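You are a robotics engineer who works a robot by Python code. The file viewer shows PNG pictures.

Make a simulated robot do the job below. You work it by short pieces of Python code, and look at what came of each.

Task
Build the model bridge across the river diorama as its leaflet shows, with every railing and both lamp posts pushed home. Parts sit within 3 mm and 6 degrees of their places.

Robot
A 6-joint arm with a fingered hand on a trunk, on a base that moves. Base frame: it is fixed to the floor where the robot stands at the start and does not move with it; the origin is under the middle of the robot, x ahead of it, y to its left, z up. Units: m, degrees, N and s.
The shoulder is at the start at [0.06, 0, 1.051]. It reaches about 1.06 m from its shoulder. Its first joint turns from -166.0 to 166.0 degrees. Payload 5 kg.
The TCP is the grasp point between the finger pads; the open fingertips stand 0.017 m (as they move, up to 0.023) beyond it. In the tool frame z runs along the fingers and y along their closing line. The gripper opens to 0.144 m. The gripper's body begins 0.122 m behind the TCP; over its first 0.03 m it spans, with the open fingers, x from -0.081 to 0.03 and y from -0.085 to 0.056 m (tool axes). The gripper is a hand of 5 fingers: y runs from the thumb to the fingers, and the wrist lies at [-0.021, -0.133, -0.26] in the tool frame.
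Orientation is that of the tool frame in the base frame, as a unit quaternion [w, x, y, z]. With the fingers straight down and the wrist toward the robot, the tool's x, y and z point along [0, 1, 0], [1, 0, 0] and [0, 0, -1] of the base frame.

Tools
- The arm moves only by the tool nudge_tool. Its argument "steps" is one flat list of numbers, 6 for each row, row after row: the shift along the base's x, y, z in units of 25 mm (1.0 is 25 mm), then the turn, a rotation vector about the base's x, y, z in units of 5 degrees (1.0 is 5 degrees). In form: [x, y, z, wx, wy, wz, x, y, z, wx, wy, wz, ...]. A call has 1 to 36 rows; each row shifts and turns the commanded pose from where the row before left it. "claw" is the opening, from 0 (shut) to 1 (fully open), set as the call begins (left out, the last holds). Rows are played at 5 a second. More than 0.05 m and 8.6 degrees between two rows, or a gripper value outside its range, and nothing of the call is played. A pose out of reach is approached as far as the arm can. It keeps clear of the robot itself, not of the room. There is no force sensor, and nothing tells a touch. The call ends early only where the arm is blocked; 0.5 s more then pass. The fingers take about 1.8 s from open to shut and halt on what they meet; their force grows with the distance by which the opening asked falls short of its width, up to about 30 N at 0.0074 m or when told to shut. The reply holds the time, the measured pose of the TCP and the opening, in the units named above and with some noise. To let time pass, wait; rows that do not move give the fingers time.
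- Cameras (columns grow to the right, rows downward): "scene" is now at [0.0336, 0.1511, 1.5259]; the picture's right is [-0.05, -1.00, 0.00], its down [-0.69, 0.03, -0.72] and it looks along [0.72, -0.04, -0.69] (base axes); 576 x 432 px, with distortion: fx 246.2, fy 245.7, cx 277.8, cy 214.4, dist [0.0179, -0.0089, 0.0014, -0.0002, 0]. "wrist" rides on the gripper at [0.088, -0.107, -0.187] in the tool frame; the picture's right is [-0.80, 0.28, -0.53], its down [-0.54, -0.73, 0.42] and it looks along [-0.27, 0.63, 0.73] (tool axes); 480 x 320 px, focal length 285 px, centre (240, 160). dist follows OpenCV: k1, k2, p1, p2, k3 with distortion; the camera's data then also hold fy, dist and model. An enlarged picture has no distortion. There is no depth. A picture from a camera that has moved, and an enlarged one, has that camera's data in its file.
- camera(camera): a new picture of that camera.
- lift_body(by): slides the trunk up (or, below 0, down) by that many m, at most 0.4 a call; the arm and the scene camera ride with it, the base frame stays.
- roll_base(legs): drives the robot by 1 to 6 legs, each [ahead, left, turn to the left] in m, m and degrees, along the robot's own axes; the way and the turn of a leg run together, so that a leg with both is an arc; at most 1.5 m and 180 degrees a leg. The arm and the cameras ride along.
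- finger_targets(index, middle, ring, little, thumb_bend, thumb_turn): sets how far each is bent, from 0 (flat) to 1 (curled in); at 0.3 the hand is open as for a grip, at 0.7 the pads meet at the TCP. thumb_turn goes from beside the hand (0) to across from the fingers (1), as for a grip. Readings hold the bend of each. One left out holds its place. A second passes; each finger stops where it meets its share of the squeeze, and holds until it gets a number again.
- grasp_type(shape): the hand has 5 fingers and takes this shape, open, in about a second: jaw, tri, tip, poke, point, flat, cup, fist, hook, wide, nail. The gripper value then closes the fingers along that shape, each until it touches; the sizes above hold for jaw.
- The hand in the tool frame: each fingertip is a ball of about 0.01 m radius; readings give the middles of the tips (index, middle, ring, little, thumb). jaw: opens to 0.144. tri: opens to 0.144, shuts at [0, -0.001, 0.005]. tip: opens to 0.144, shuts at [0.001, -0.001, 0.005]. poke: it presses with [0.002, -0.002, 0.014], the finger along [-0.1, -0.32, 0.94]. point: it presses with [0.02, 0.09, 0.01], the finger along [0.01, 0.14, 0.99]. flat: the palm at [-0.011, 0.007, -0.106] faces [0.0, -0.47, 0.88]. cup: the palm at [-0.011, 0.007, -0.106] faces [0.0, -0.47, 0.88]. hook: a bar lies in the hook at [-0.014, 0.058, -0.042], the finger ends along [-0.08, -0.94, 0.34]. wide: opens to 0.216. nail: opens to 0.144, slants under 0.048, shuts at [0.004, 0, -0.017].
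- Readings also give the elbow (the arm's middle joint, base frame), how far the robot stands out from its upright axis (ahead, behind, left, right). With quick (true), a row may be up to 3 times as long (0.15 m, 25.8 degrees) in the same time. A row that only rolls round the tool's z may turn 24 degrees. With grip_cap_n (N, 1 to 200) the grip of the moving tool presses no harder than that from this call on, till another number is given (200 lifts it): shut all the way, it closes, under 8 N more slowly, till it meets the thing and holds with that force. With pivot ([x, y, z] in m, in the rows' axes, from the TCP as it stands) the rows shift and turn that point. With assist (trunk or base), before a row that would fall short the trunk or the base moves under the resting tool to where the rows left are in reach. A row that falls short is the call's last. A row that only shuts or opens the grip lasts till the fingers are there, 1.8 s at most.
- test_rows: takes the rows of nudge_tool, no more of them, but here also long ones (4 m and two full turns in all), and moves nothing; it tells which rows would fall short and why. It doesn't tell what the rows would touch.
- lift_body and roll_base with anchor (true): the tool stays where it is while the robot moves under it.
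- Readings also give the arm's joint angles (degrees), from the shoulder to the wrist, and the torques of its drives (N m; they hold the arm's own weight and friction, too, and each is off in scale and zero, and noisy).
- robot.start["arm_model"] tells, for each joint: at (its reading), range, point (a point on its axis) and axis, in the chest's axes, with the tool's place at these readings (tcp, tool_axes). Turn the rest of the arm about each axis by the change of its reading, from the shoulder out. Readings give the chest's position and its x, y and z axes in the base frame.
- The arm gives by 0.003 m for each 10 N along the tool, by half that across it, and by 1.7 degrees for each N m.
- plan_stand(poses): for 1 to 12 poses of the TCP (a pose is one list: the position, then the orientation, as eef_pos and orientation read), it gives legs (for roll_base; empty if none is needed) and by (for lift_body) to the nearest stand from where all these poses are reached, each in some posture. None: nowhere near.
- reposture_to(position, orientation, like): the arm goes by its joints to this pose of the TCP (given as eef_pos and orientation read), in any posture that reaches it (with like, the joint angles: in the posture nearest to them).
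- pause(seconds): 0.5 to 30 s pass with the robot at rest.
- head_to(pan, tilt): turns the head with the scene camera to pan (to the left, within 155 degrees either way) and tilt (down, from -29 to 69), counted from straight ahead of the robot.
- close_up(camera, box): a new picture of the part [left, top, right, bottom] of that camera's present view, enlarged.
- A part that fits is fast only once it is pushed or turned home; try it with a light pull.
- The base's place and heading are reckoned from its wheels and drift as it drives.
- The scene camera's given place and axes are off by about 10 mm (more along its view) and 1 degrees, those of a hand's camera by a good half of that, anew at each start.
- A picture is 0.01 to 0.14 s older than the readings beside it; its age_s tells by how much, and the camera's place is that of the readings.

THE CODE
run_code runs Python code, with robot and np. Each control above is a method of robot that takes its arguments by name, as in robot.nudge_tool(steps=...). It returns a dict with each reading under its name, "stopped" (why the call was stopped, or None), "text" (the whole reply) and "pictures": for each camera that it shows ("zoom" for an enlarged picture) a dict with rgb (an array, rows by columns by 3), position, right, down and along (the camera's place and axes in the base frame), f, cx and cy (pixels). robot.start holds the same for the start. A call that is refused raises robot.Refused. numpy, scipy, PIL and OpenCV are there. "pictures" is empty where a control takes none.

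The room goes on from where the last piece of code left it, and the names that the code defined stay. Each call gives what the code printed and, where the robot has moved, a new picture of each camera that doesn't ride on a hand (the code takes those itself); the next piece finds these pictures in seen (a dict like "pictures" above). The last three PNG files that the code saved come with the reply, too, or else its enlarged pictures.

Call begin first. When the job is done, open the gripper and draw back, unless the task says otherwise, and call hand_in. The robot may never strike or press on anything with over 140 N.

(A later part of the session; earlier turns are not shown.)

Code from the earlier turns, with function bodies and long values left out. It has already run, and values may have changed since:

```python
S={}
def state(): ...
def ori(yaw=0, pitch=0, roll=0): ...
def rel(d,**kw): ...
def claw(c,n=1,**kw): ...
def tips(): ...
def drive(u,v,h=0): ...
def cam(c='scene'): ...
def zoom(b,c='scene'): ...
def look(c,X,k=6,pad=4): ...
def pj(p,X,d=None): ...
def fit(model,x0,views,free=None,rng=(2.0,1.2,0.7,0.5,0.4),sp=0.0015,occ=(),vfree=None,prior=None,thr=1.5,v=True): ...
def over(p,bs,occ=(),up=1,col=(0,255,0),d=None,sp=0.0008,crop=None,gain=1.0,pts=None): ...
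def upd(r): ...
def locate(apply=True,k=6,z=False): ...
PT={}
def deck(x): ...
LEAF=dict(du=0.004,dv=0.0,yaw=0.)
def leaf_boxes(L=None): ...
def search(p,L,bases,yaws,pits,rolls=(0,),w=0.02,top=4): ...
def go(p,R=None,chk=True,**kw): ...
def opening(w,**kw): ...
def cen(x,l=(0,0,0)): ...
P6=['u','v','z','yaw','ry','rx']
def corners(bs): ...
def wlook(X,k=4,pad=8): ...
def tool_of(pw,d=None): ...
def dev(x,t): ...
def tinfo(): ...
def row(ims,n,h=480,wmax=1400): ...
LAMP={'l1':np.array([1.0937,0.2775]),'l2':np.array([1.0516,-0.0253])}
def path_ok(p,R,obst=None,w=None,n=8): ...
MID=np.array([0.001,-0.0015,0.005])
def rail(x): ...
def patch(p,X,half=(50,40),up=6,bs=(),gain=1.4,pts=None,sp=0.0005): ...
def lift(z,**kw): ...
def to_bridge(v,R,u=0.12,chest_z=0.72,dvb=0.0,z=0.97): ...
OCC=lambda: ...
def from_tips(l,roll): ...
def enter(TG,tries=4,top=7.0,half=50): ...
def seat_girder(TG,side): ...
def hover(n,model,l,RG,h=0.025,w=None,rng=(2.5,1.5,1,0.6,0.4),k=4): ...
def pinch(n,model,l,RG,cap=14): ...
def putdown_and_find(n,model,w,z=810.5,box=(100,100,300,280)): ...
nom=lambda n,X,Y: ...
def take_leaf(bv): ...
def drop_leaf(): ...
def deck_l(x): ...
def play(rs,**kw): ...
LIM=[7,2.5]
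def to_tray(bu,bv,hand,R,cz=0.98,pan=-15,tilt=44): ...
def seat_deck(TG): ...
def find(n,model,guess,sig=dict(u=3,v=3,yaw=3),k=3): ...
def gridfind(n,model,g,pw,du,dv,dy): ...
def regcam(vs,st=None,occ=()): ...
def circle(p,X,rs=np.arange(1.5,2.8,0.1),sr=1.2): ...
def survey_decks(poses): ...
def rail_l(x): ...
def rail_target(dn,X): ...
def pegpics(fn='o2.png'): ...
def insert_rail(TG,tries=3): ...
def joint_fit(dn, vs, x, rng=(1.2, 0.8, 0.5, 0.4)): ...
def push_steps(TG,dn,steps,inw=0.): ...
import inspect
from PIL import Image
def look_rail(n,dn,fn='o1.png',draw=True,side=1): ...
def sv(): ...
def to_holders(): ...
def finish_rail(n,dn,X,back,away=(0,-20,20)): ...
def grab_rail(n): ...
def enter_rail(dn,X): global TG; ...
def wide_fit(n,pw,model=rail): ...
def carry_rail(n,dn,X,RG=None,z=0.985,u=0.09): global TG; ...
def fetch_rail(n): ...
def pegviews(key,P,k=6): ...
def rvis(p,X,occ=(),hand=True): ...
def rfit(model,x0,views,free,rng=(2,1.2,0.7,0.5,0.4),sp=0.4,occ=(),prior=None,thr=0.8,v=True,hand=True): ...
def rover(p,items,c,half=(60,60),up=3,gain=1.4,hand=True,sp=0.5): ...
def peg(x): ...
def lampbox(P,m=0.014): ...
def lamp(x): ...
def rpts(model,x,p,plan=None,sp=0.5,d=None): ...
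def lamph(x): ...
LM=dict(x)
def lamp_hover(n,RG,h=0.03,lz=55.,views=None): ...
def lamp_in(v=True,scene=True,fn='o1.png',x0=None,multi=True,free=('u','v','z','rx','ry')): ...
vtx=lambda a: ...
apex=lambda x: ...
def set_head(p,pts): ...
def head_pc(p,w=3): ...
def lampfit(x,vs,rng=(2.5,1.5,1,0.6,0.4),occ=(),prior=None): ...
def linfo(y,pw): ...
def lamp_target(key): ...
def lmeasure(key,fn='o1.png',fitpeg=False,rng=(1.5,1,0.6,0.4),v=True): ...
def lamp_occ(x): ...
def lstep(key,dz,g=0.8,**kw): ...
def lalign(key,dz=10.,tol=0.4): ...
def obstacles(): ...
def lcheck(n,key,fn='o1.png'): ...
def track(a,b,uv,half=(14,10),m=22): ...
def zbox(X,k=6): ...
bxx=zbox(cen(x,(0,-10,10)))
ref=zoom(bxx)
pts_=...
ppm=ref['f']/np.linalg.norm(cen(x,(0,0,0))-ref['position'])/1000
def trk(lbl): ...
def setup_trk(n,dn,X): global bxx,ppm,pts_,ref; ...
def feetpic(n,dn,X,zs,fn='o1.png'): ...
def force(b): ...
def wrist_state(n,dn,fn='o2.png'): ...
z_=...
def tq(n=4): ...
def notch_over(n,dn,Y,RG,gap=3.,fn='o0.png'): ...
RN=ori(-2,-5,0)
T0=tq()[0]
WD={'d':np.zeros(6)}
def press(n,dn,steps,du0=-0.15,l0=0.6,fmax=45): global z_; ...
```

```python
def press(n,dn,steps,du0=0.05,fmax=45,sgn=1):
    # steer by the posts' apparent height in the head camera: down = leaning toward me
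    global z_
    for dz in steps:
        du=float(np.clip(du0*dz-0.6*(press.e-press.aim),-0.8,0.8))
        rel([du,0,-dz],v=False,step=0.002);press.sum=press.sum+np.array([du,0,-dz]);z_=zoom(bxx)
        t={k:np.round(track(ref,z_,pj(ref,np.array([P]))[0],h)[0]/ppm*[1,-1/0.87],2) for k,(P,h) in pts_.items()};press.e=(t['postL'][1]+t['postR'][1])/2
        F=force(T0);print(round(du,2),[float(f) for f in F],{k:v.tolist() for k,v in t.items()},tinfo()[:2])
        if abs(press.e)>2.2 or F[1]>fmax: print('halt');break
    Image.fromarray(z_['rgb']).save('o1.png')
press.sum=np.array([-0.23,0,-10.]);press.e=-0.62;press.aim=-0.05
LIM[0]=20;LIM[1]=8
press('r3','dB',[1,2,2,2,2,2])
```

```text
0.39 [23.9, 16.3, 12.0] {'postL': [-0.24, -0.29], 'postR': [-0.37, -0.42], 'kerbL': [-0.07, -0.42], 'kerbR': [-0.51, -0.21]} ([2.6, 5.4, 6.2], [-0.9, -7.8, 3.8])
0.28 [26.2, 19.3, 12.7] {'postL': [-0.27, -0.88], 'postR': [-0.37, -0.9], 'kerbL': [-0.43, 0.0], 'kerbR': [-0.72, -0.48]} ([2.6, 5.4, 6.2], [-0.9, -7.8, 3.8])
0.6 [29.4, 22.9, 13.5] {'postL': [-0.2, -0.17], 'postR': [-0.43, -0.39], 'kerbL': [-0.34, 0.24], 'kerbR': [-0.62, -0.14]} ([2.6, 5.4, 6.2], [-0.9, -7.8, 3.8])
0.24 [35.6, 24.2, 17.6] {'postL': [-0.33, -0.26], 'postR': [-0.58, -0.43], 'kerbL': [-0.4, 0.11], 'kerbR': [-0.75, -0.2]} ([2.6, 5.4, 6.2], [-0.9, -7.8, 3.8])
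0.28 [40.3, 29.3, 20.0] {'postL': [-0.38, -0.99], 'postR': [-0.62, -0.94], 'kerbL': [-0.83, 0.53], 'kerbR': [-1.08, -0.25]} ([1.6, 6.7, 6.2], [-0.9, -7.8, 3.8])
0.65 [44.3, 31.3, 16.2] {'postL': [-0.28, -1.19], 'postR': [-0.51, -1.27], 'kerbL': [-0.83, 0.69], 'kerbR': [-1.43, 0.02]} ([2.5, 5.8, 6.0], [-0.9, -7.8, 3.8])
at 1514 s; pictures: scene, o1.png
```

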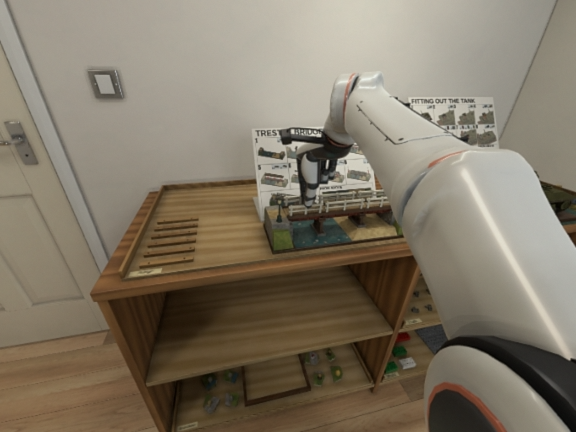

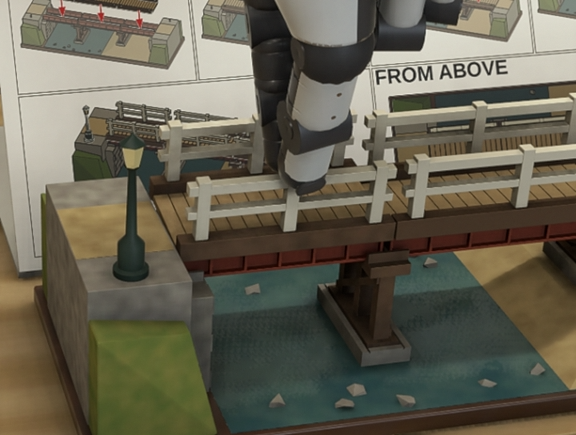

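```python
print(press.sum)
rel(-press.sum*np.array([0.6,0,0.5]),v=False,step=0.002);trk('half');rel(-press.sum*np.array([0.4,0,0.5])+[0,0,6],v=False,step=0.002);trk('off')
LIM[0]=7;LIM[1]=2.5
def pulltest(n,dn,X,RG=None,Y=0,steps=(1.2,)):
    RG=ori(-2,-5,0) if RG is None else RG
    opening(0.013);keep=dict(PT[n]);q=hover(n,rail,(0,Y,25),RG,h=0.026)
    G=cen(PT[n],(0,Y,26.5));PT[n]=keep
    go(G-RG@MID+[0,0,0.010],RG,step=0.005,v=False);go(G-RG@MID,RG,step=0.003,v=False)
    setup_trk(n,dn,X);zs=[trk('open')];r=claw(0,grip_cap_n=5);zs.append(trk('shut'))
    for dz in steps:
        rel([0,0,dz],v=False);zs.append(trk(f'+{dz}'))
    feetpic(n,dn,X,zs)
pulltest('r3','dB',-25.35)
```

```text
[  2.213   0.    -21.   ]
half {'postL': [-0.33, -0.34], 'postR': [-0.52, -0.41], 'kerbL': [-0.76, 1.29], 'kerbR': [-1.21, 0.54]} [-11.42, -9.41, -0.79] ([2.5, 5.8, 6.0], [-0.9, -7.8, 3.8])
off {'postL': [-0.13, 0.83], 'postR': [-0.29, 0.68], 'kerbL': [-0.37, 0.72], 'kerbR': [-0.7, 0.6]} [-23.81, -15.14, -2.25] ([3.1, 3.8, 5.2], [-0.6, -9.7, 4.8])
t: 1519.2
eef_pos: [0.6427, 0.0876, 0.9432]
orientation: [0.029, 0.666, 0.744, 0.034]
grip_width: 0.014
shape: tip
bend: [0.66, 0.93, 0.95, 0.96, 0.66, 1.0]
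fingertips: [[0.0002, 0.0161, 0.0054], [-0.0115, -0.0048, -0.0672], [-0.0362, -0.0096, -0.0783], [-0.052, -0.011, -0.0876], [-0.0005, -0.0181, 
Traceback (most recent call last):
  File "code222", line 6, in pulltest
    opening(0.013);keep=dict(PT[n]);q=hover(n,rail,(0,Y,25),RG,h=0.026)
    ~~~~~~~^^^^^^^
  File "code33", line 29, in opening
    r=claw(np.clip(w/0.144,0,1),**kw);return r
  File "code14", line 24, in claw
    r=play([[0]*6]*n,claw=float(c),**kw);return r
  File "code103", line 11, in play
    print(r['text'][:300]);after_base();raise RuntimeError(f"move not as commanded: {r['stopped']} err {e.round(1)}")
                                        ^^^^^^^^^^^^^^^^^^^^^^^^^^^^^^^^^^^^^^^^^^^^^^^^^^^^^^^^^^^^^^^^^^^^^^^^^^^^^
RuntimeError: move not as commanded: None err [-1.4  2.8  1.6 -0.5  0.  -0. ]
at 1519 s; pictures: scene, 4666_zoom.png, 4668_zoom.png
```

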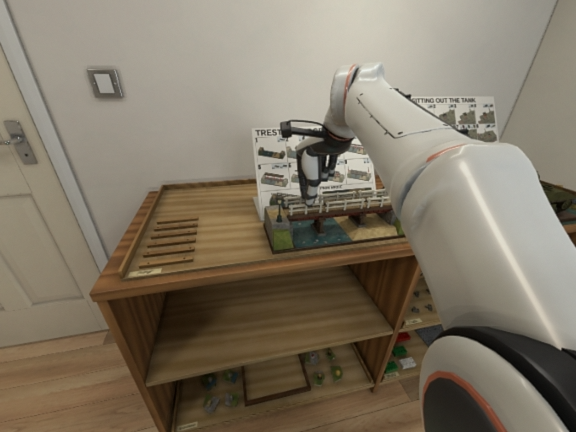

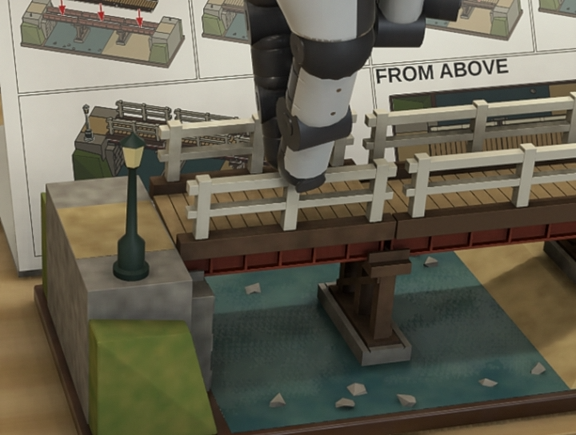

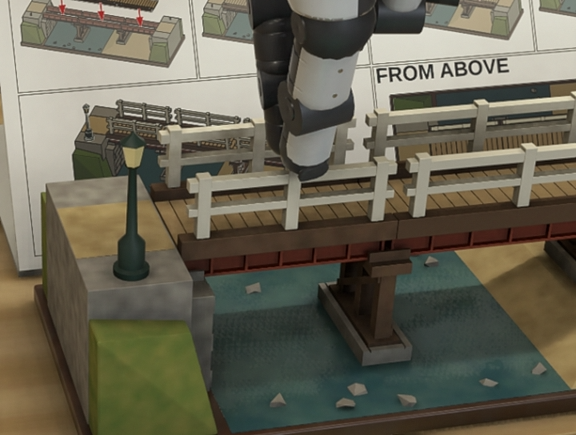

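```python
state();rel([0,0,8],v=False,step=0.004);locate()
pulltest('r3','dB',-25.35)
```

```text
{'u': '690.21±0.22', 'v': '-122.82±0.08', 'yaw': '-0.26±0.08'} n 591 inl 0.69
hover r3 {'u': -1.22, 'v': 0.25, 'z': 0.0, 'yaw': 0.13, 'ry': 0.0, 'rx': 0.0} 0.93
open {'postL': [0.0, -0.01], 'postR': [-0.01, -0.0], 'kerbL': [-0.01, -0.01], 'kerbR': [-0.02, -0.1]} [-24.31, -15.89, -2.18] ([0.2, 16.1, 5.4], [-0.5, -18.1, 3.8])
shut {'postL': [-0.44, 0.45], 'postR': [-0.57, 0.45], 'kerbL': [-0.02, -0.0], 'kerbR': [-0.06, 0.06]} [-23.91, -16.22, -2.32] ([1.0, 8.9, 6.3], [0.6, -13.5, 4.2])
+1.2 {'postL': [-0.68, 2.1], 'postR': [-0.69, 2.07], 'kerbL': [-0.02, -0.03], 'kerbR': [-0.05, -0.01]} [-23.12, -15.87, -2.26] ([1.0, 8.9, 6.3], [0.6, -13.5, 4.2])
at 1527 s; pictures: scene, o0.png, o1.png
```

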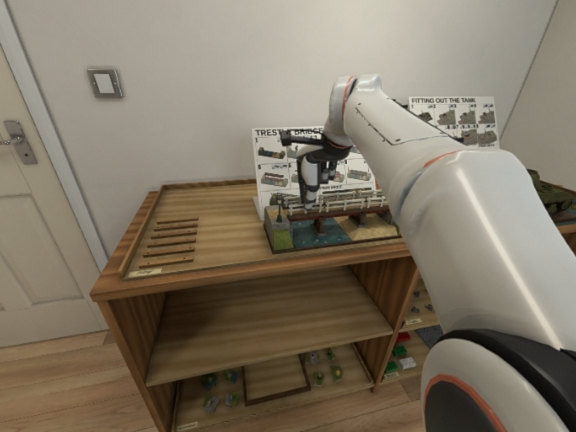

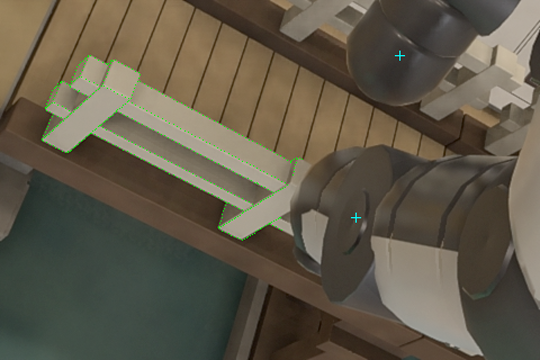

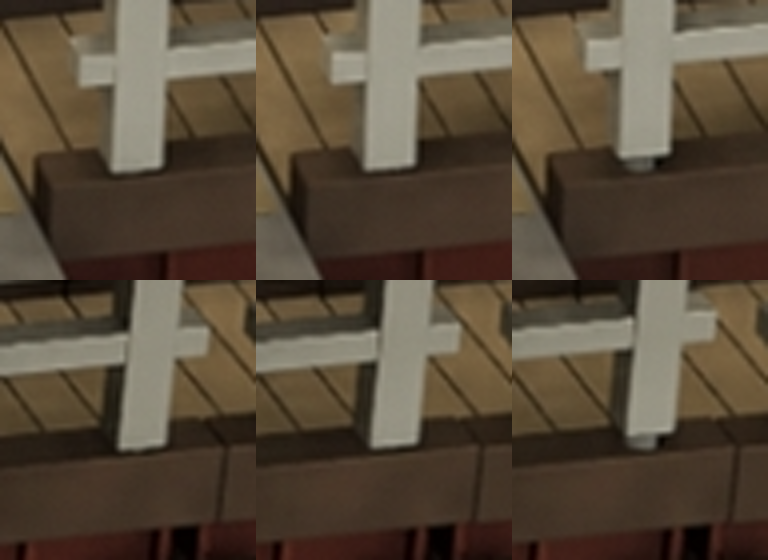

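```python
def reseat(lift_=1.2,extra=2.5):
    rel([0,0,-lift_-extra],v=False,step=0.001);trk('down');opening(0.013);z_=trk('open')
    rel([0,0,10],step=0.003,v=False);rel([0,0,18],step=0.006,v=False)
reseat()
to_bridge(-0.123,ori(-2,-5,0),u=0.09,z=0.985)
pulltest('r4','dL',-25.35)
```

```text
down {'postL': [-0.4, 0.21], 'postR': [-0.6, 0.24], 'kerbL': [-0.01, -0.02], 'kerbR': [-0.05, -0.09]} [-21.15, -15.36, -2.11] ([1.0, 8.9, 6.3], [0.6, -13.5, 4.2])
open {'postL': [-0.38, -0.17], 'postR': [-0.5, -0.02], 'kerbL': [-0.02, -0.03], 'kerbR': [-0.05, -0.09]} [-24.43, -16.3, -2.28] ([1.7, 16.2, 6.1], [0.7, -17.2, 3.6])
base [ 0.0894 -0.1228  0.1079] None tcp [ 0.6898 -0.1235  1.0012]
{'u': '687.83±0.15', 'v': '-125.50±0.07', 'yaw': '-0.05±0.05'} n 525 inl 0.8
hover r4 {'u': 0.31, 'v': 0.1, 'z': 0.0, 'yaw': -0.09, 'ry': 0.0, 'rx': 0.0} 0.9
open {'postL': [0.01, -0.01], 'postR': [-0.01, -0.0], 'kerbL': [0.01, -0.03], 'kerbR': [-0.1, -0.01]} [-19.7, -16.2, -2.42] ([1.7, 16.2, 6.1], [0.7, -17.2, 3.6])
shut {'postL': [-0.5, 2.27], 'postR': [-0.71, 1.75], 'kerbL': [0.0, 0.1], 'kerbR': [-0.15, 0.11]} [-19.73, -16.55, -2.59] ([2.2, 10.6, 5.8], [0.1, -12.1, 4.3])
+1.2 {'postL': [-0.48, 2.97], 'postR': [-0.61, 2.0], 'kerbL': [0.01, 0.07], 'kerbR': [-0.16, 0.13]} [-20.66, -15.94, -2.66] ([2.2, 10.6, 5.8], [0.1, -12.1, 4.3])
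at 1545 s; pictures: scene, o0.png, o1.png
```

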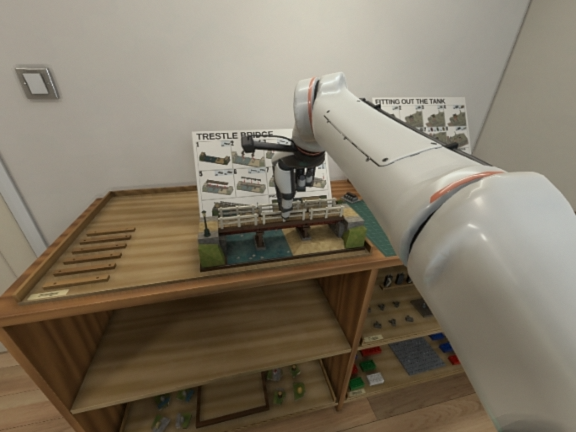

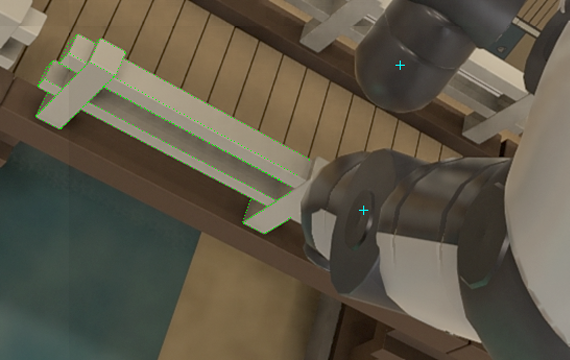

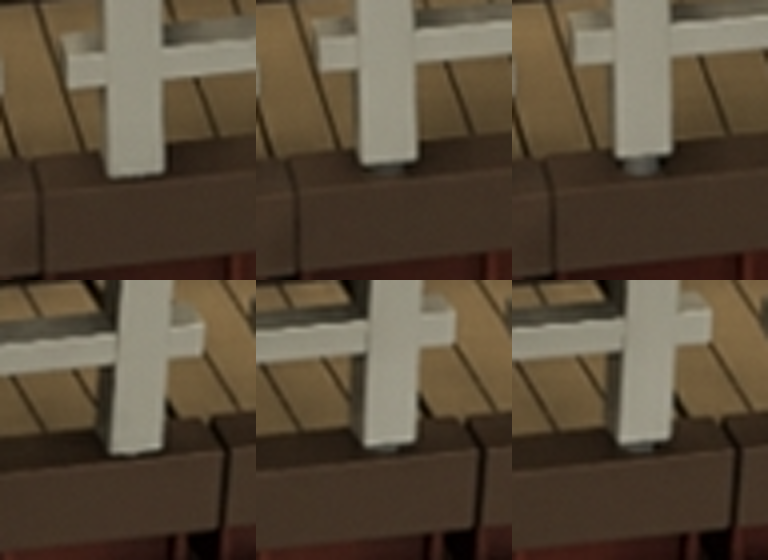

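```python
T0=tq(3)[0];WD={'d':np.zeros(6)};print(wrist_state('r4','dL'))
claw(0,grip_cap_n=14);trk('cap14')
for dz in (1.5,1.2,1.2,1.5,1.5,1.5):
    du=float(np.clip(-0.3*(WD['ry']-0.3),-0.6,0.4))
    rel([du,0,-dz],v=False,step=0.001);trk('down');print('   ',[float(f) for f in force(T0)],wrist_state('r4','dL'))
```

```text
('cam', 0.72, [-0.4, -0.0, -1.0, -1.8, -2.3, -3.3], 'lean', -1.2, 0.3)
cap14 {'postL': [-0.7, 3.58], 'postR': [-0.89, 2.66], 'kerbL': [0.05, 0.4], 'kerbR': [-0.13, 0.51]} [-20.16, -16.22, -2.71] ([1.5, 9.4, 6.1], [0.6, -11.4, 3.7])
down {'postL': [-0.42, 2.46], 'postR': [-0.71, 1.98], 'kerbL': [0.03, 0.11], 'kerbR': [-0.18, 0.2]} [-20.18, -16.21, -2.87] ([1.5, 9.4, 6.1], [0.6, -11.4, 3.7])
    [0.4, 0.3, -1.2] ('cam', 0.71, [-0.2, 0.4, -0.5, -2.3, -2.3, -3.4], 'lean', -1.8, 0.31)
down {'postL': [-0.4, 1.62], 'postR': [-0.75, 1.62], 'kerbL': [0.07, 0.04], 'kerbR': [-0.14, 0.14]} [-18.31, -15.99, -2.74] ([1.5, 9.4, 6.1], [0.6, -11.4, 3.7])
    [4.0, 0.8, -0.4] ('cam', 0.7, [-0.0, 0.2, -0.3, -1.6, -0.9, -2.3], 'lean', -2.0, 0.32)
down {'postL': [-0.63, 1.73], 'postR': [-1.02, 1.77], 'kerbL': [0.01, 0.03], 'kerbR': [-0.2, 0.14]} [-18.09, -15.15, -2.71] ([1.5, 9.4, 6.1], [0.6, -11.4, 3.7])
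    [4.4, 2.6, -0.2] ('cam', 0.71, [-0.1, 0.2, -0.1, -1.2, -1.9, -2.9], 'lean', -3.4, 0.48)
down {'postL': [-0.75, 1.84], 'postR': [-1.23, 1.89], 'kerbL': [-0.04, 0.03], 'kerbR': [-0.32, 0.07]} [-15.97, -14.5, -2.69] ([1.5, 9.4, 6.1], [0.6, -11.4, 3.7])
    [8.5, 4.0, -0.0] ('cam', 0.7, [-0.5, 0.4, 0.6, -1.6, -2.9, -2.8], 'lean', -3.6, 0.43)
down {'postL': [-0.5, 1.78], 'postR': [-1.03, 1.79], 'kerbL': [0.06, -0.03], 'kerbR': [-0.2, 0.08]} [-14.02, -13.04, -2.62] ([1.5, 9.4, 6.1], [0.6, -11.4, 3.7])
    [12.3, 7.2, 0.4] ('cam', 0.73, [-0.8, -0.2, 1.2, -1.3, -1.7, -2.0], 'lean', -3.6, 0.44)
down {'postL': [-0.58, 1.82], 'postR': [-1.13, 1.86], 'kerbL': [0.04, 0.02], 'kerbR': [-0.25, 0.04]} [-12.46, -12.2, -2.38] ([1.5, 9.4, 6.1], [0.6, -11.4, 3.7])
    [15.4, 9.0, 2.0] ('cam', 0.73, [-0.4, 0.0, 1.5, -1.2, -1.7, -2.8], 'lean', -3.6, 0.46)
at 1551 s; pictures: scene, o2.png
```

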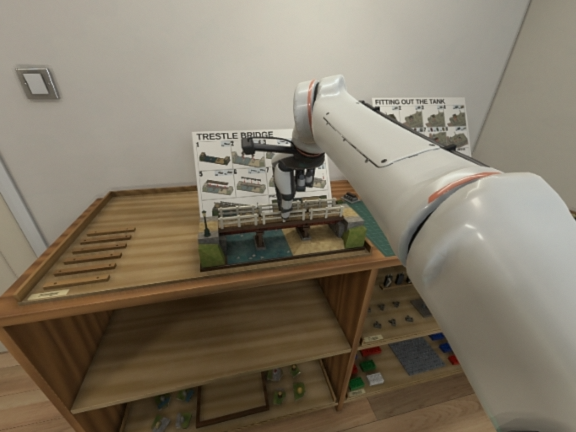

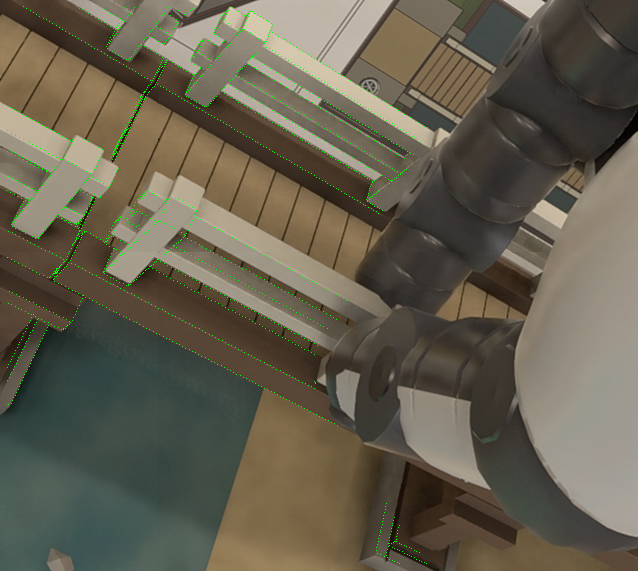

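```python
def tr2():
    global z_
    z_=zoom(bxx);t={k:np.round(track(ref,z_,pj(ref,np.array([P]))[0],h)[0]/ppm*[1,-1/0.87],2) for k,(P,h) in pts_.items()}
    print([float(f) for f in force(T0)],{k:v.tolist() for k,v in t.items()});return (t['postL'][1]+t['postR'][1])/2,t
LIM[0]=12;LIM[1]=5
e=1.8
for i in range(7):
    if abs(e)<0.25: break
    rel([float(np.clip(-1.2*e,-1.2,0.8)),0,0],v=False);e,t=tr2()
print('upright');rel([-0.3,0,-1.5],v=False);e,t=tr2();state()
zs=[]
for dz in (2,2,1.5,1.5,1.2,1.2):
    rel([0.1*dz,0,dz],v=False,step=0.001);e,t=tr2();zs.append(z_)
feetpic('r4','dL',-25.35,zs[2:]);LIM[0]=7;LIM[1]=2.5
```

```text
[14.9, 11.1, 5.4] {'postL': [-0.43, 1.52], 'postR': [-0.9, 1.48], 'kerbL': [0.05, -0.05], 'kerbR': [-0.19, 0.06]}
[14.7, 11.3, 6.9] {'postL': [-0.21, 1.36], 'postR': [-0.65, 1.33], 'kerbL': [0.15, -0.11], 'kerbR': [-0.12, 0.03]}
[11.3, 9.7, 6.9] {'postL': [-0.09, 0.51], 'postR': [-0.32, 0.48], 'kerbL': [0.09, -0.02], 'kerbR': [-0.16, 0.11]}
[11.6, 8.7, 7.5] {'postL': [-0.1, 0.49], 'postR': [-0.33, 0.46], 'kerbL': [0.08, -0.03], 'kerbR': [-0.14, 0.06]}
[13.0, 10.3, 8.3] {'postL': [0.18, -0.36], 'postR': [0.07, -0.33], 'kerbL': [0.12, -0.2], 'kerbR': [-0.07, -0.13]}
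[14.2, 10.1, 9.2] {'postL': [0.18, -0.28], 'postR': [0.07, -0.27], 'kerbL': [0.14, -0.16], 'kerbR': [-0.05, -0.1]}
[13.7, 8.7, 7.8] {'postL': [-0.09, 0.34], 'postR': [-0.27, 0.26], 'kerbL': [0.06, -0.03], 'kerbR': [-0.16, 0.11]}
upright
[16.0, 12.8, 9.2] {'postL': [0.14, 0.01], 'postR': [-0.05, -0.04], 'kerbL': [0.13, -0.16], 'kerbR': [-0.12, 0.02]}
[14.3, 10.3, 8.7] {'postL': [-0.09, 0.01], 'postR': [-0.22, -0.0], 'kerbL': [-0.0, -0.06], 'kerbR': [-0.2, 0.11]}
[9.5, 5.3, 5.8] {'postL': [-0.11, 0.38], 'postR': [-0.26, 0.34], 'kerbL': [0.05, 0.03], 'kerbR': [-0.18, 0.19]}
[5.7, 3.9, 3.4] {'postL': [0.17, 0.48], 'postR': [0.03, 0.48], 'kerbL': [0.21, -0.0], 'kerbR': [-0.06, 0.19]}
[4.5, 1.1, 2.0] {'postL': [0.49, 0.58], 'postR': [0.26, 0.71], 'kerbL': [0.36, -0.14], 'kerbR': [0.28, 0.3]}
[1.4, -0.5, -0.2] {'postL': [0.47, 1.83], 'postR': [0.27, 1.39], 'kerbL': [0.28, 0.16], 'kerbR': [0.01, 0.63]}
[2.4, -0.1, -0.2] {'postL': [0.14, 2.52], 'postR': [-0.05, 2.22], 'kerbL': [0.23, 1.25], 'kerbR': [0.21, 1.45]}
at 1559 s; pictures: scene, o1.png
```

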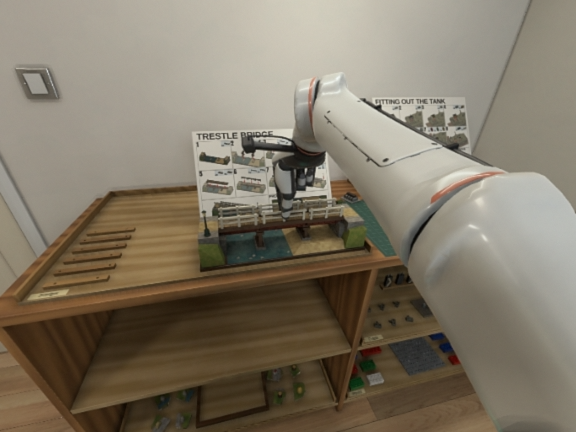

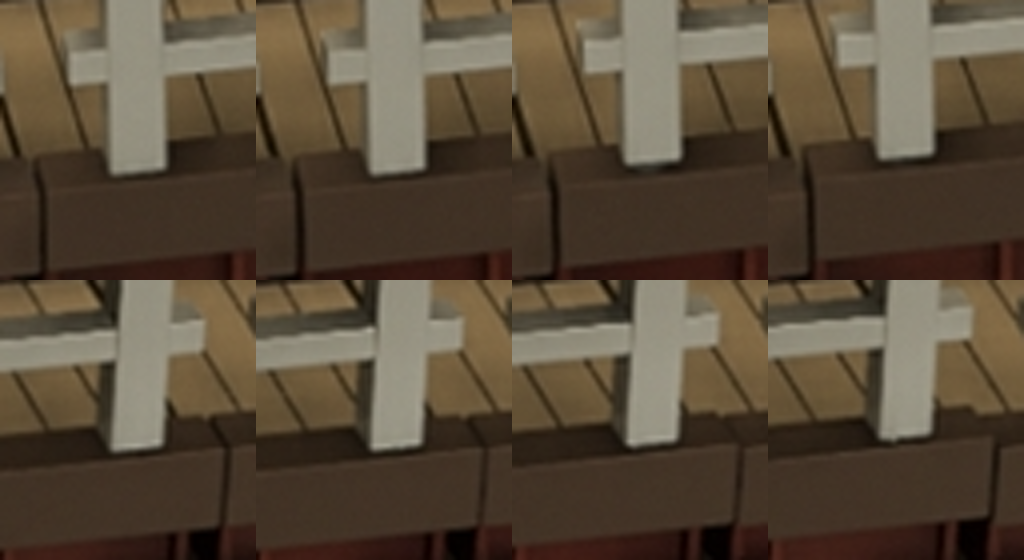

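```python
zs=[]
for d in ([-0.8,0,0.6],[-0.8,0,0],[-0.8,0,0],[1.2,0,0]):
    rel(d,v=False,step=0.001);e,t=tr2();zs.append(z_)
feetpic('r4','dL',-25.35,zs)
```

```text
[1.8, -2.8, 0.3] {'postL': [0.11, 3.92], 'postR': [0.04, 2.62], 'kerbL': [0.26, 0.01], 'kerbR': [0.17, 0.4]}
[0.4, -0.4, 0.3] {'postL': [0.76, 3.47], 'postR': [0.67, 2.19], 'kerbL': [0.34, -0.35], 'kerbR': [-0.01, 0.17]}
[0.9, -0.9, 2.2] {'postL': [0.93, 3.29], 'postR': [0.85, 2.18], 'kerbL': [0.37, -0.43], 'kerbR': [-0.01, 0.16]}
[1.5, -1.7, 1.5] {'postL': [0.7, 3.47], 'postR': [0.48, 3.14], 'kerbL': [0.37, -0.43], 'kerbR': [-0.05, 0.17]}
at 1561 s; pictures: scene, o1.png
```

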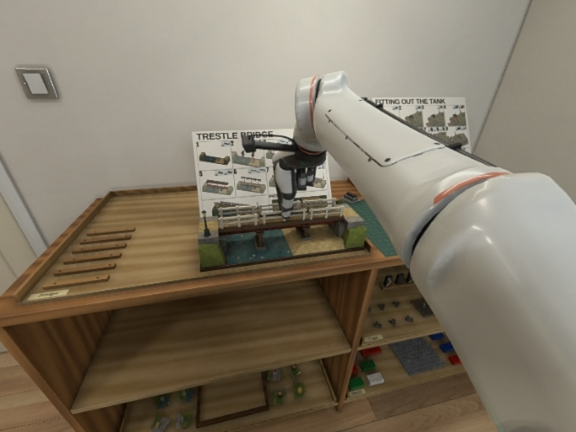

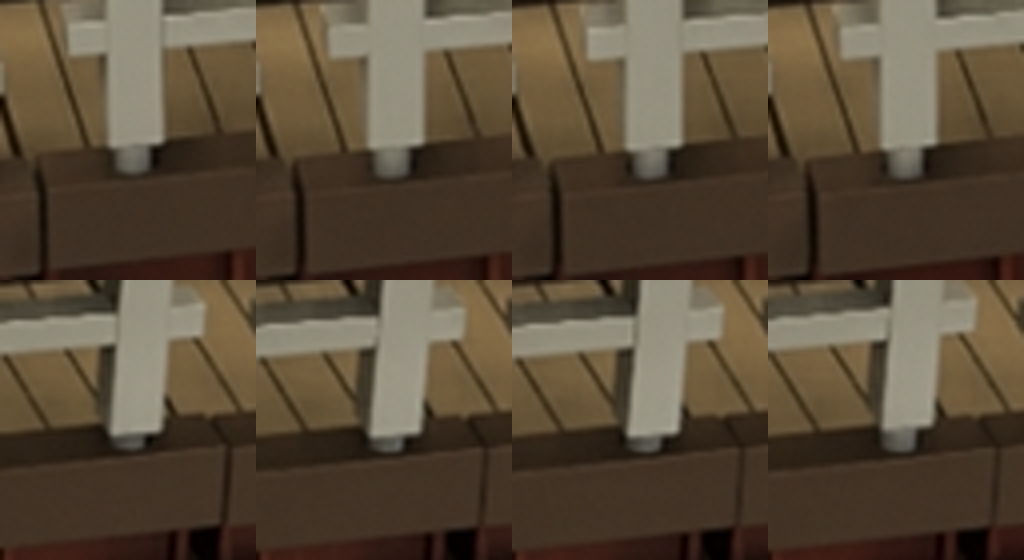

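```python
for d in ([0.2,0,-2],[0.2,0,-1.6],[0,0,-2]):
    rel(d,v=False,step=0.001);e,t=tr2()
opening(0.013);zs=[z_];e,t=tr2();zs.append(z_)
rel([0,0,10],step=0.003,v=False);rel([0,0,25],step=0.006,v=False)
feetpic('r4','dL',-25.35,zs)
print(LEAF,LAMP)
o=search([1.0516,-0.0253,0.869],LEAF,[(0.23,0.2,1.17),(0.23,0.3,1.17),(0.23,0.4,1.17),(0.23,0.3,0.95),(0.23,0.3,0.8)],[-60,-75,-90,-105],[-5,-10,-20,-30,-40],rolls=(-15,0,15),w=0.024,top=30)
```

```text
[0.4, 0.1, 0.2] {'postL': [-0.05, 1.58], 'postR': [-0.27, 2.05], 'kerbL': [0.32, -0.32], 'kerbR': [0.22, 0.37]}
[5.0, 2.2, 2.4] {'postL': [0.03, 0.66], 'postR': [-0.16, 0.64], 'kerbL': [0.11, -0.1], 'kerbR': [-0.14, 0.15]}
[8.3, 6.1, 4.7] {'postL': [-0.06, 0.59], 'postR': [-0.29, 0.56], 'kerbL': [0.05, -0.1], 'kerbR': [-0.18, 0.09]}
[0.7, 0.1, 0.7] {'postL': [0.2, 0.16], 'postR': [0.17, 0.13], 'kerbL': [0.16, -0.1], 'kerbR': [-0.01, 0.06]}
{'du': np.float64(0.0026431048338376845), 'dv': np.float64(-0.08792405137049111), 'yaw': np.float64(0.2908504190455695)} {'l2': array([ 1.0516, -0.0253]), 'l1': array([0.6482, 0.0674])}
   (52, (-60, -40, -15), (0.23, 0.2, 1.17), 54, 52, 72, [-3.0, 73.0, 0.0, 62.0, -116.0, 84.0, 97.0])
   (52, (-60, -40, -15), (0.23, 0.3, 1.17), 54, 52, 72, [6.0, 73.0, 0.0, 61.0, -120.0, 76.0, 100.0])
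   (52, (-60, -40, -15), (0.23, 0.4, 1.17), 54, 52, 72, [14.0, 76.0, 0.0, 54.0, -121.0, 68.0, 100.0])
   (52, (-60, -40, -15), (0.23, 0.3, 0.95), 54, 52, 72, [6.0, 50.0, 0.0, 69.0, -112.0, 75.0, 85.0])
   (52, (-60, -40, -15), (0.23, 0.3, 0.8), 54, 52, 72, [6.0, 42.0, 0.0, 62.0, -105.0, 76.0, 67.0])
   (46, (-60, -30, -15), (0.23, 0.2, 1.17), 48, 46, 49, [-1.0, 69.0, 0.0, 62.0, -104.0, 75.0, 91.0])
   (46, (-60, -30, -15), (0.23, 0.3, 1.17), 48, 46, 49, [8.0, 70.0, 0.0, 60.0, -106.0, 68.0, 92.0])
   (46, (-60, -30, -15), (0.23, 0.4, 1.17), 48, 46, 49, [16.0, 74.0, 0.0, 52.0, -106.0, 60.0, 89.0])
   (46, (-60, -30, -15), (0.23, 0.3, 0.95), 48, 46, 49, [8.0, 49.0, 0.0, 64.0, -97.0, 70.0, 72.0])
   (46, (-60, -30, -15), (0.23, 0.3, 0.8), 48, 46, 49, [8.0, 44.0, 0.0, 52.0, -90.0, 77.0, 51.0])
   (43, (-75, -40, 0), (0.23, 0.2, 1.17), 47, 43, 73, [-3.0, 73.0, 0.0, 61.0, -114.0, 86.0, 107.0])
   (43, (-75, -40, 0), (0.23, 0.3, 1.17), 47, 43, 73, [6.0, 73.0, 0.0, 60.0, -117.0, 78.0, 110.0])
   (43, (-75, -40, 0), (0.23, 0.4, 1.17), 47, 43, 73, [14.0, 76.0, 0.0, 53.0, -118.0, 70.0, 110.0])
   (43, (-75, -40, 0), (0.23, 0.3, 0.95), 47, 43, 73, [6.0, 50.0, 0.0, 69.0, -110.0, 77.0, 94.0])
   (43, (-75, -40, 0), (0.23, 0.3, 0.8), 47, 43, 73, [6.0, 42.0, 0.0, 61.0, -104.0, 79.0, 76.0])
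   (39, (-75, -30, 0), (0.23, 0.2, 1.17), 43, 39, 44, [-1.0, 68.0, 0.0, 63.0, -102.0, 76.0, 105.0])
   (39, (-75, -30, 0), (0.23, 0.3, 1.17), 43, 39, 44, [8.0, 69.0, 0.0, 61.0, -104.0, 69.0, 105.0])
   (39, (-75, -30, 0), (0.23, 0.4, 1.17), 43, 39, 44, [16.0, 73.0, 0.0, 53.0, -104.0, 61.0, 102.0])
   (39, (-75, -30, 0), (0.23, 0.3, 0.95), 43, 39, 44, [8.0, 49.0, 0.0, 64.0, -96.0, 72.0, 85.0])
   (39, (-75, -30, 0), (0.23, 0.3, 0.8), 43, 39, 44, [8.0, 44.0, 0.0, 52.0, -90.0, 79.0, 64.0])
   (32, (-90, -30, 15), (0.23, 0.2, 1.17), 32, 39, 52, [-1.0, 69.0, 0.0, 63.0, -104.0, 80.0, 119.0])
   (32, (-90, -30, 15), (0.23, 0.3, 1.17), 32, 39, 52, [7.0, 70.0, 0.0, 62.0, -106.0, 72.0, 120.0])
   (32, (-90, -30, 15), (0.23, 0.4, 1.17), 32, 39, 52, [15.0, 73.0, 0.0, 54.0, -106.0, 64.0, 118.0])
   (32, (-90, -30, 15), (0.23, 0.3, 0.95), 32, 39, 52, [7.0, 49.0, 0.0, 66.0, -98.0, 75.0, 101.0])
   (32, (-90, -30, 15), (0.23, 0.3, 0.8), 32, 39, 52, [7.0, 43.0, 0.0, 56.0, -93.0, 81.0, 81.0])
   (28, (-90, -40, 15), (0.23, 0.2, 1.17), 28, 39, 78, [-3.0, 75.0, 0.0, 59.0, -114.0, 90.0, 118.0])
   (28, (-90, -40, 15), (0.23, 0.3, 1.17), 28, 39, 81, [6.0, 75.0, 0.0, 58.0, -117.0, 82.0, 120.0])
   (28, (-90, -40, 15), (0.23, 0.4, 1.17), 28, 39, 81, [14.0, 78.0, 0.0, 52.0, -118.0, 74.0, 120.0])
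   (28, (-90, -40, 15), (0.23, 0.3, 0.95), 28, 39, 81, [6.0, 51.0, 0.0, 68.0, -111.0, 82.0, 106.0])
   (28, (-90, -40, 15), (0.23, 0.3, 0.8), 28, 39, 81, [6.0, 43.0, 0.0, 61.0, -106.0, 83.0, 88.0])
at 1567 s; pictures: scene, o1.png
```

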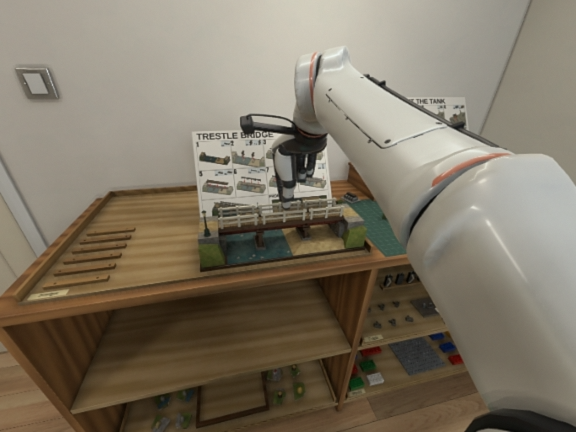

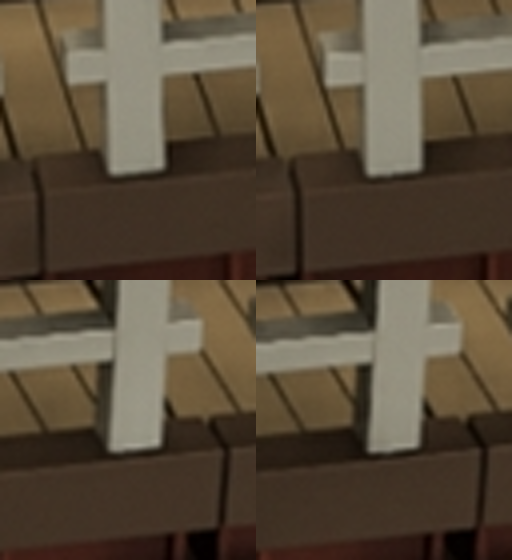

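```python
o=search([1.0516,-0.0253,0.869],LEAF,[(0.23,0.3,0.85),(0.23,0.42,0.85),(0.23,0.3,1.0)],[0,-15,-30,-45,-60],[-5,-10,-15],rolls=(-25,-35,-45,-55),w=0.024,top=30)
```

```text
(34, (-15, -15, -55), (0.23, 0.3, 0.85), 48, 34, 48, [8.0, 39.0, 0.0, 71.0, -100.0, 56.0, 32.0])
   (34, (-15, -15, -55), (0.23, 0.42, 0.85), 48, 34, 48, [18.0, 44.0, 0.0, 62.0, -96.0, 45.0, 29.0])
   (34, (-15, -15, -55), (0.23, 0.3, 1.0), 48, 34, 48, [8.0, 50.0, 0.0, 75.0, -114.0, 56.0, 52.0])
   (30, (-15, -10, -55), (0.23, 0.3, 0.85), 49, 30, 46, [8.0, 41.0, 0.0, 66.0, -93.0, 57.0, 21.0])
   (30, (-15, -10, -55), (0.23, 0.42, 0.85), 49, 30, 46, [18.0, 46.0, 0.0, 57.0, -86.0, 47.0, 15.0])
   (30, (-15, -10, -55), (0.23, 0.3, 1.0), 49, 30, 46, [8.0, 50.0, 0.0, 72.0, -106.0, 55.0, 42.0])
   (25, (-15, -5, -55), (0.23, 0.3, 0.85), 49, 25, 44, [8.0, 43.0, 0.0, 61.0, -86.0, 59.0, 9.0])
   (25, (-15, -5, -55), (0.23, 0.42, 0.85), 49, 25, 44, [18.0, 49.0, 0.0, 50.0, -78.0, 51.0, 2.0])
   (25, (-15, -5, -55), (0.23, 0.3, 1.0), 49, 25, 44, [8.0, 51.0, 0.0, 68.0, -98.0, 55.0, 31.0])
   (23, (-30, -15, -45), (0.23, 0.3, 0.85), 56, 23, 53, [7.0, 47.0, 0.0, 53.0, -88.0, 69.0, 22.0])
   (23, (-30, -15, -45), (0.23, 0.42, 0.85), 56, 23, 53, [17.0, 54.0, 0.0, 42.0, -81.0, 61.0, 14.0])
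   (23, (-30, -15, -45), (0.23, 0.3, 1.0), 56, 23, 53, [7.0, 55.0, 0.0, 62.0, -97.0, 64.0, 42.0])
   (19, (-45, -15, -35), (0.23, 0.3, 1.0), 58, 19, 53, [8.0, 61.0, 0.0, 47.0, -87.0, 74.0, 37.0])
   (17, (-30, -10, -45), (0.23, 0.3, 0.85), 55, 17, 49, [8.0, 50.0, 0.0, 46.0, -83.0, 73.0, 11.0])
   (17, (-30, -10, -45), (0.23, 0.3, 1.0), 55, 17, 49, [8.0, 56.0, 0.0, 57.0, -90.0, 65.0, 31.0])
   (14, (-15, -15, -45), (0.23, 0.3, 0.85), 14, 39, 14, [10.0, 36.0, 0.0, 72.0, -87.0, 47.0, 30.0])
   (14, (-15, -15, -45), (0.23, 0.42, 0.85), 14, 39, 14, [20.0, 42.0, 0.0, 62.0, -78.0, 37.0, 22.0])
   (14, (-15, -15, -45), (0.23, 0.3, 1.0), 14, 39, 14, [10.0, 45.0, 0.0, 78.0, -106.0, 45.0, 56.0])
   (14, (-30, -15, -35), (0.23, 0.3, 0.85), 19, 32, 14, [10.0, 42.0, 0.0, 58.0, -78.0, 60.0, 25.0])
   (14, (-30, -15, -35), (0.23, 0.42, 0.85), 19, 32, 14, [20.0, 50.0, 0.0, 45.0, -69.0, 54.0, 14.0])
   (14, (-30, -15, -35), (0.23, 0.3, 1.0), 19, 32, 14, [10.0, 49.0, 0.0, 68.0, -90.0, 53.0, 48.0])
   (14, (-30, -15, -55), (0.23, 0.3, 0.85), 56, 14, 74, [5.0, 53.0, 0.0, 48.0, -98.0, 78.0, 17.0])
   (14, (-30, -15, -55), (0.23, 0.42, 0.85), 56, 14, 74, [15.0, 60.0, 0.0, 36.0, -93.0, 68.0, 12.0])
   (14, (-30, -15, -55), (0.23, 0.3, 1.0), 56, 14, 74, [5.0, 61.0, 0.0, 54.0, -104.0, 75.0, 34.0])
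   (14, (-45, -5, -25), (0.23, 0.3, 1.0), 25, 20, 14, [12.0, 59.0, 0.0, 43.0, -68.0, 70.0, 25.0])
   (14, (-45, -10, -35), (0.23, 0.3, 1.0), 57, 14, 47, [9.0, 64.0, 0.0, 39.0, -82.0, 78.0, 26.0])
   (13, (-45, -15, -25), (0.23, 0.3, 0.85), 19, 32, 13, [10.0, 48.0, 0.0, 45.0, -74.0, 73.0, 25.0])
   (13, (-45, -15, -25), (0.23, 0.3, 1.0), 19, 32, 13, [10.0, 53.0, 0.0, 59.0, -81.0, 62.0, 47.0])
   (11, (-30, -5, -45), (0.23, 0.3, 0.85), 55, 11, 46, [8.0, 55.0, 0.0, 35.0, -79.0, 79.0, -2.0])
   (11, (-30, -5, -45), (0.23, 0.3, 1.0), 55, 11, 46, [8.0, 59.0, 0.0, 50.0, -83.0, 68.0, 20.0])
at 1567 s; pictures: none, as the robot has not moved
```

```python
go([0.69,-0.123,1.03],ori(0,0,0),v=False,astep=2.5)
lift(0.88);drive(0.10,0.32);upd(robot.head_to(pan=-25,tilt=36));locate()
drive(0.228,0.32)
opening(0.024)
RG=ori(-20,-10,-50)
print(S['p'],LEAF)
print(path_ok([0.98,0.33,1.0],ori(-10,-8,-20)))
```

```text
chest z 0.8777 tcp [ 0.69   -0.1252  1.1899]
base [ 0.1025  0.3193 -0.1997] None tcp [0.7017 0.3145 1.1883]
{'u': '689.00±0.30', 'v': '-124.40±0.22', 'yaw': '0.24±0.09'} n 465 inl 0.18
base [ 0.2273  0.3203 -0.1819] None tcp [0.8273 0.3146 1.19  ]
[0.8271 0.3146 1.1904] {'du': np.float64(0.0026431048338376845), 'dv': np.float64(-0.08792405137049111), 'yaw': np.float64(0.2908504190455695)}
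(np.True_, 'clear 119 mm, min|J6| 64, q=[-11.  17.   0.  75. -56.  64.  11.]')
at 1578 s; pictures: scene, 4833_zoom.png, 4834_zoom.png
```

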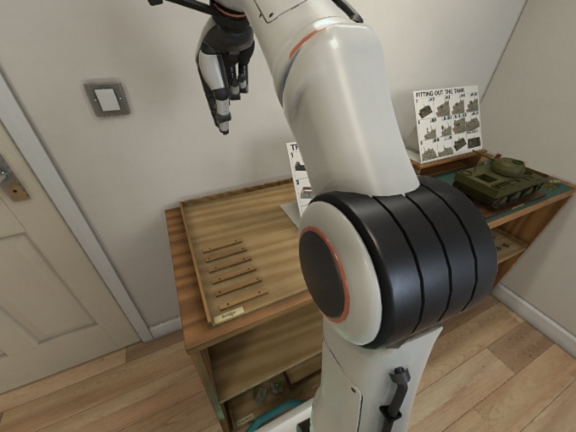

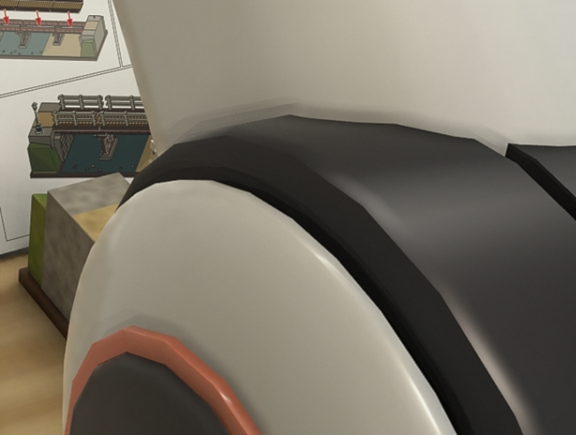

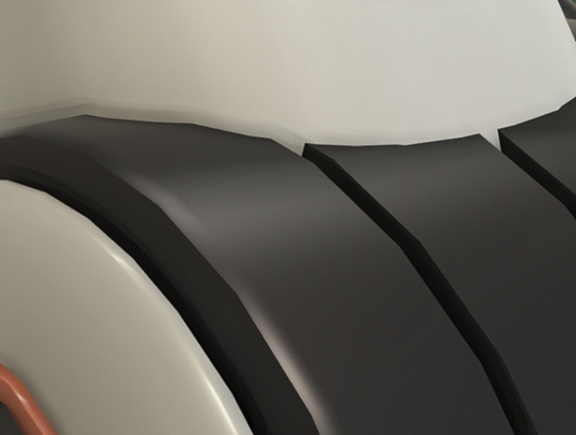

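```python
go([0.98,0.30,1.0],ori(-10,-8,-20),astep=2.5,step=0.015,v=False)
print(path_ok([1.02,0.16,0.93],RG));go([1.02,0.16,0.93],RG,astep=2.5,step=0.012)
L2=np.array([1.0516,-0.0253,0.8099])
w=cam('wrist');Image.fromarray(over(w,leaf_boxes(),up=2,gain=1.4,pts=[L2,L2+[0,0,0.067]])).save('o1.png')
```

```text
(np.True_, 'clear 57 mm, min|J6| 63, q=[ -6.  36.   0.  67. -91.  77.  17.]')
at [1.0199 0.1599 0.9302] err [0.5 0.1 0.9] [0.2 0.1 0. ] w 0.0235 q [-6.4, 35.5, 0.0, 67.6, -91.5, 76.6, 17.0]
at 1585 s; pictures: scene, o1.png
```

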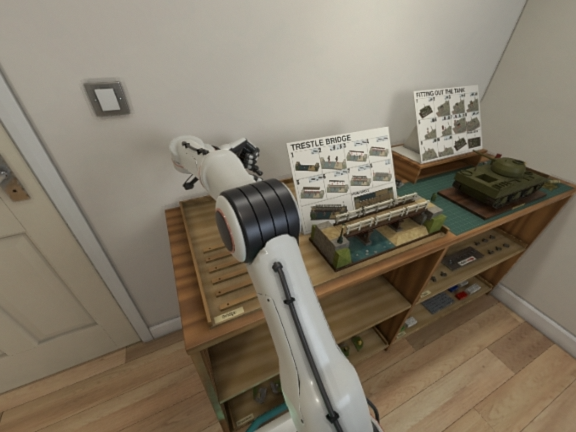

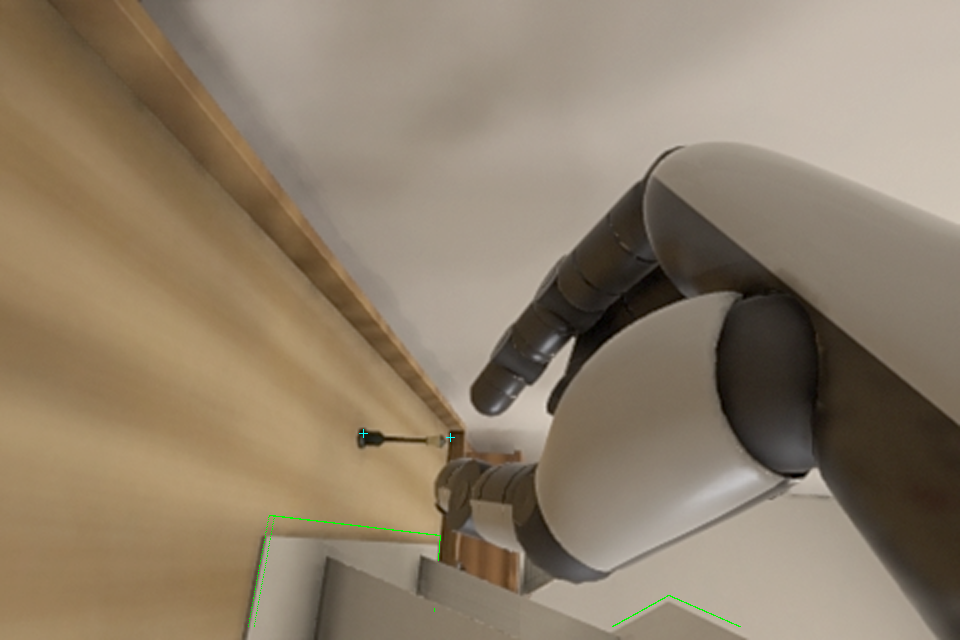

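```python
LV=[wlook(lampbox(L2),6)]
for p in ([1.035,0.08,0.94],[1.035,0.035,0.885]):
    print(path_ok(p,RG));go(p,RG,step=0.008,v=False);LV.append(wlook(lampbox(L2),6))
best=None
for du,dv in((0,0),(-4,0),(4,0),(-4,5),(-4,-5)):
    y=rfit(lamp,dict(LM,u=1051.6+du,v=-25.3+dv,z=809.9),LV[1:],['u','v','z'],rng=(4,3,2,1.2,0.7,0.5),v=False,prior=dict(z=2))
    if best is None or rfit.q>best[0]: best=(rfit.q,y)
y=best[1]
best=max(((rfit(lamph,dict(y,yaw=a),LV[1:],['u','v','z','yaw'],rng=(1.2,0.7,0.5,0.4),prior=dict(yaw=20),v=False),rfit.q) for a in(-40,-20,0)),key=lambda t:t[1])
y=best[0];print({k:round(y[k],1) for k in P6},best[1]);PT['l2']=y
row([rover(p,[(lamph,y)],cen(y,(0,0,33)),(230,110),2) for p in LV[1:]],'o1.png',300)
```

```text
(np.True_, 'clear 42 mm, min|J6| 70, q=[  1.  37.   0.  63. -88.  70.  14.]')
(np.True_, 'clear 32 mm, min|J6| 63, q=[  5.  40.   0.  67. -90.  63.  22.]')
{'u': 1047.6, 'v': -23.1, 'z': 809.6, 'yaw': -11.2, 'ry': 0.0, 'rx': 0.0} 0.5764331210191083
at 1590 s; pictures: scene, o1.png
```

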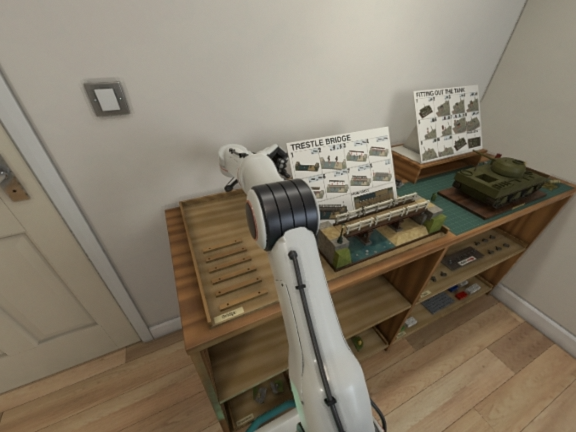

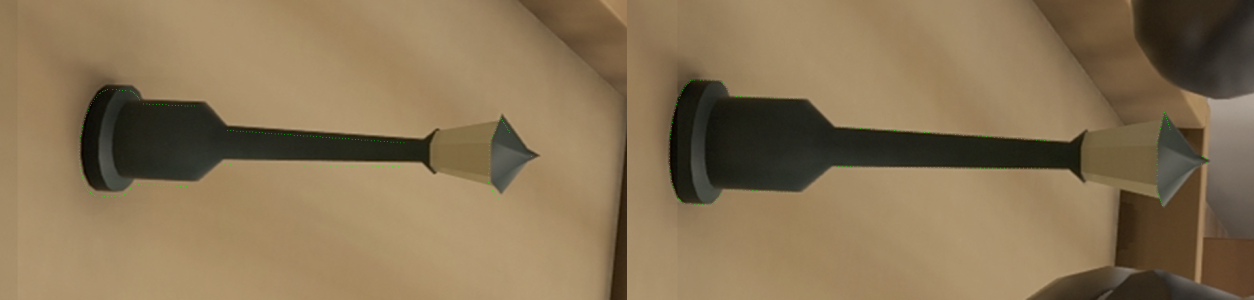

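```python
del LAMP['l2']
def lamp_side(n,RG,off,lz=55.):
    x=PT[n];G=cen(x,(0,0,lz));go(G-RG@MID-RG[:,2]*off,RG,step=0.004,v=False)
    pw=wlook(lampbox(cen(x,(0,0,0)),0.014),6)
    y=rfit(lamph,x,[pw],['u','v','z','yaw'],rng=(3,2,1.2,0.7,0.5,0.4),v=False);q=rfit.q
    p_,R_=tool_of(pw);print(dev(y,x),round(q,2),'lantern in tool',(R_.T@(cen(y,(0,0,lz))-p_)*1000).round(1),tinfo()[:2])
    row([rover(pw,[(lamph,y)],cen(y,(0,0,40)),(300,170),2)],'o1.png',440)
    if q>0.6: PT[n]=y
    return q
PT['l2']=rfit(lamph,PT['l2'],LV[2:],['u','v','z','yaw'],rng=(2,1.2,0.7,0.5,0.4))
for off in (0.032,0.018):
    if lamp_side('l2',RG,off)<0.6: break
```

```text
{'u': '1047.56±0.08', 'v': '-23.01±0.38', 'z': '809.57±0.12', 'yaw': '-11.42±4.16'} n 314 inl 0.97
{'u': 0.48, 'v': -0.03, 'z': 0.25, 'yaw': 1.27, 'ry': 0.0, 'rx': 0.0} 0.98 lantern in tool [ 0.6 -1.8 36.1] ([1.3, 21.2, 6.2], [-0.2, -23.3, 3.3])
{'u': 0.06, 'v': 0.26, 'z': 0.2, 'yaw': -0.23, 'ry': 0.0, 'rx': 0.0} 0.97 lantern in tool [ 0.4 -1.7 22.6] ([1.3, 21.2, 6.2], [-0.2, -23.3, 3.3])
at 1594 s; pictures: scene, o1.png
```

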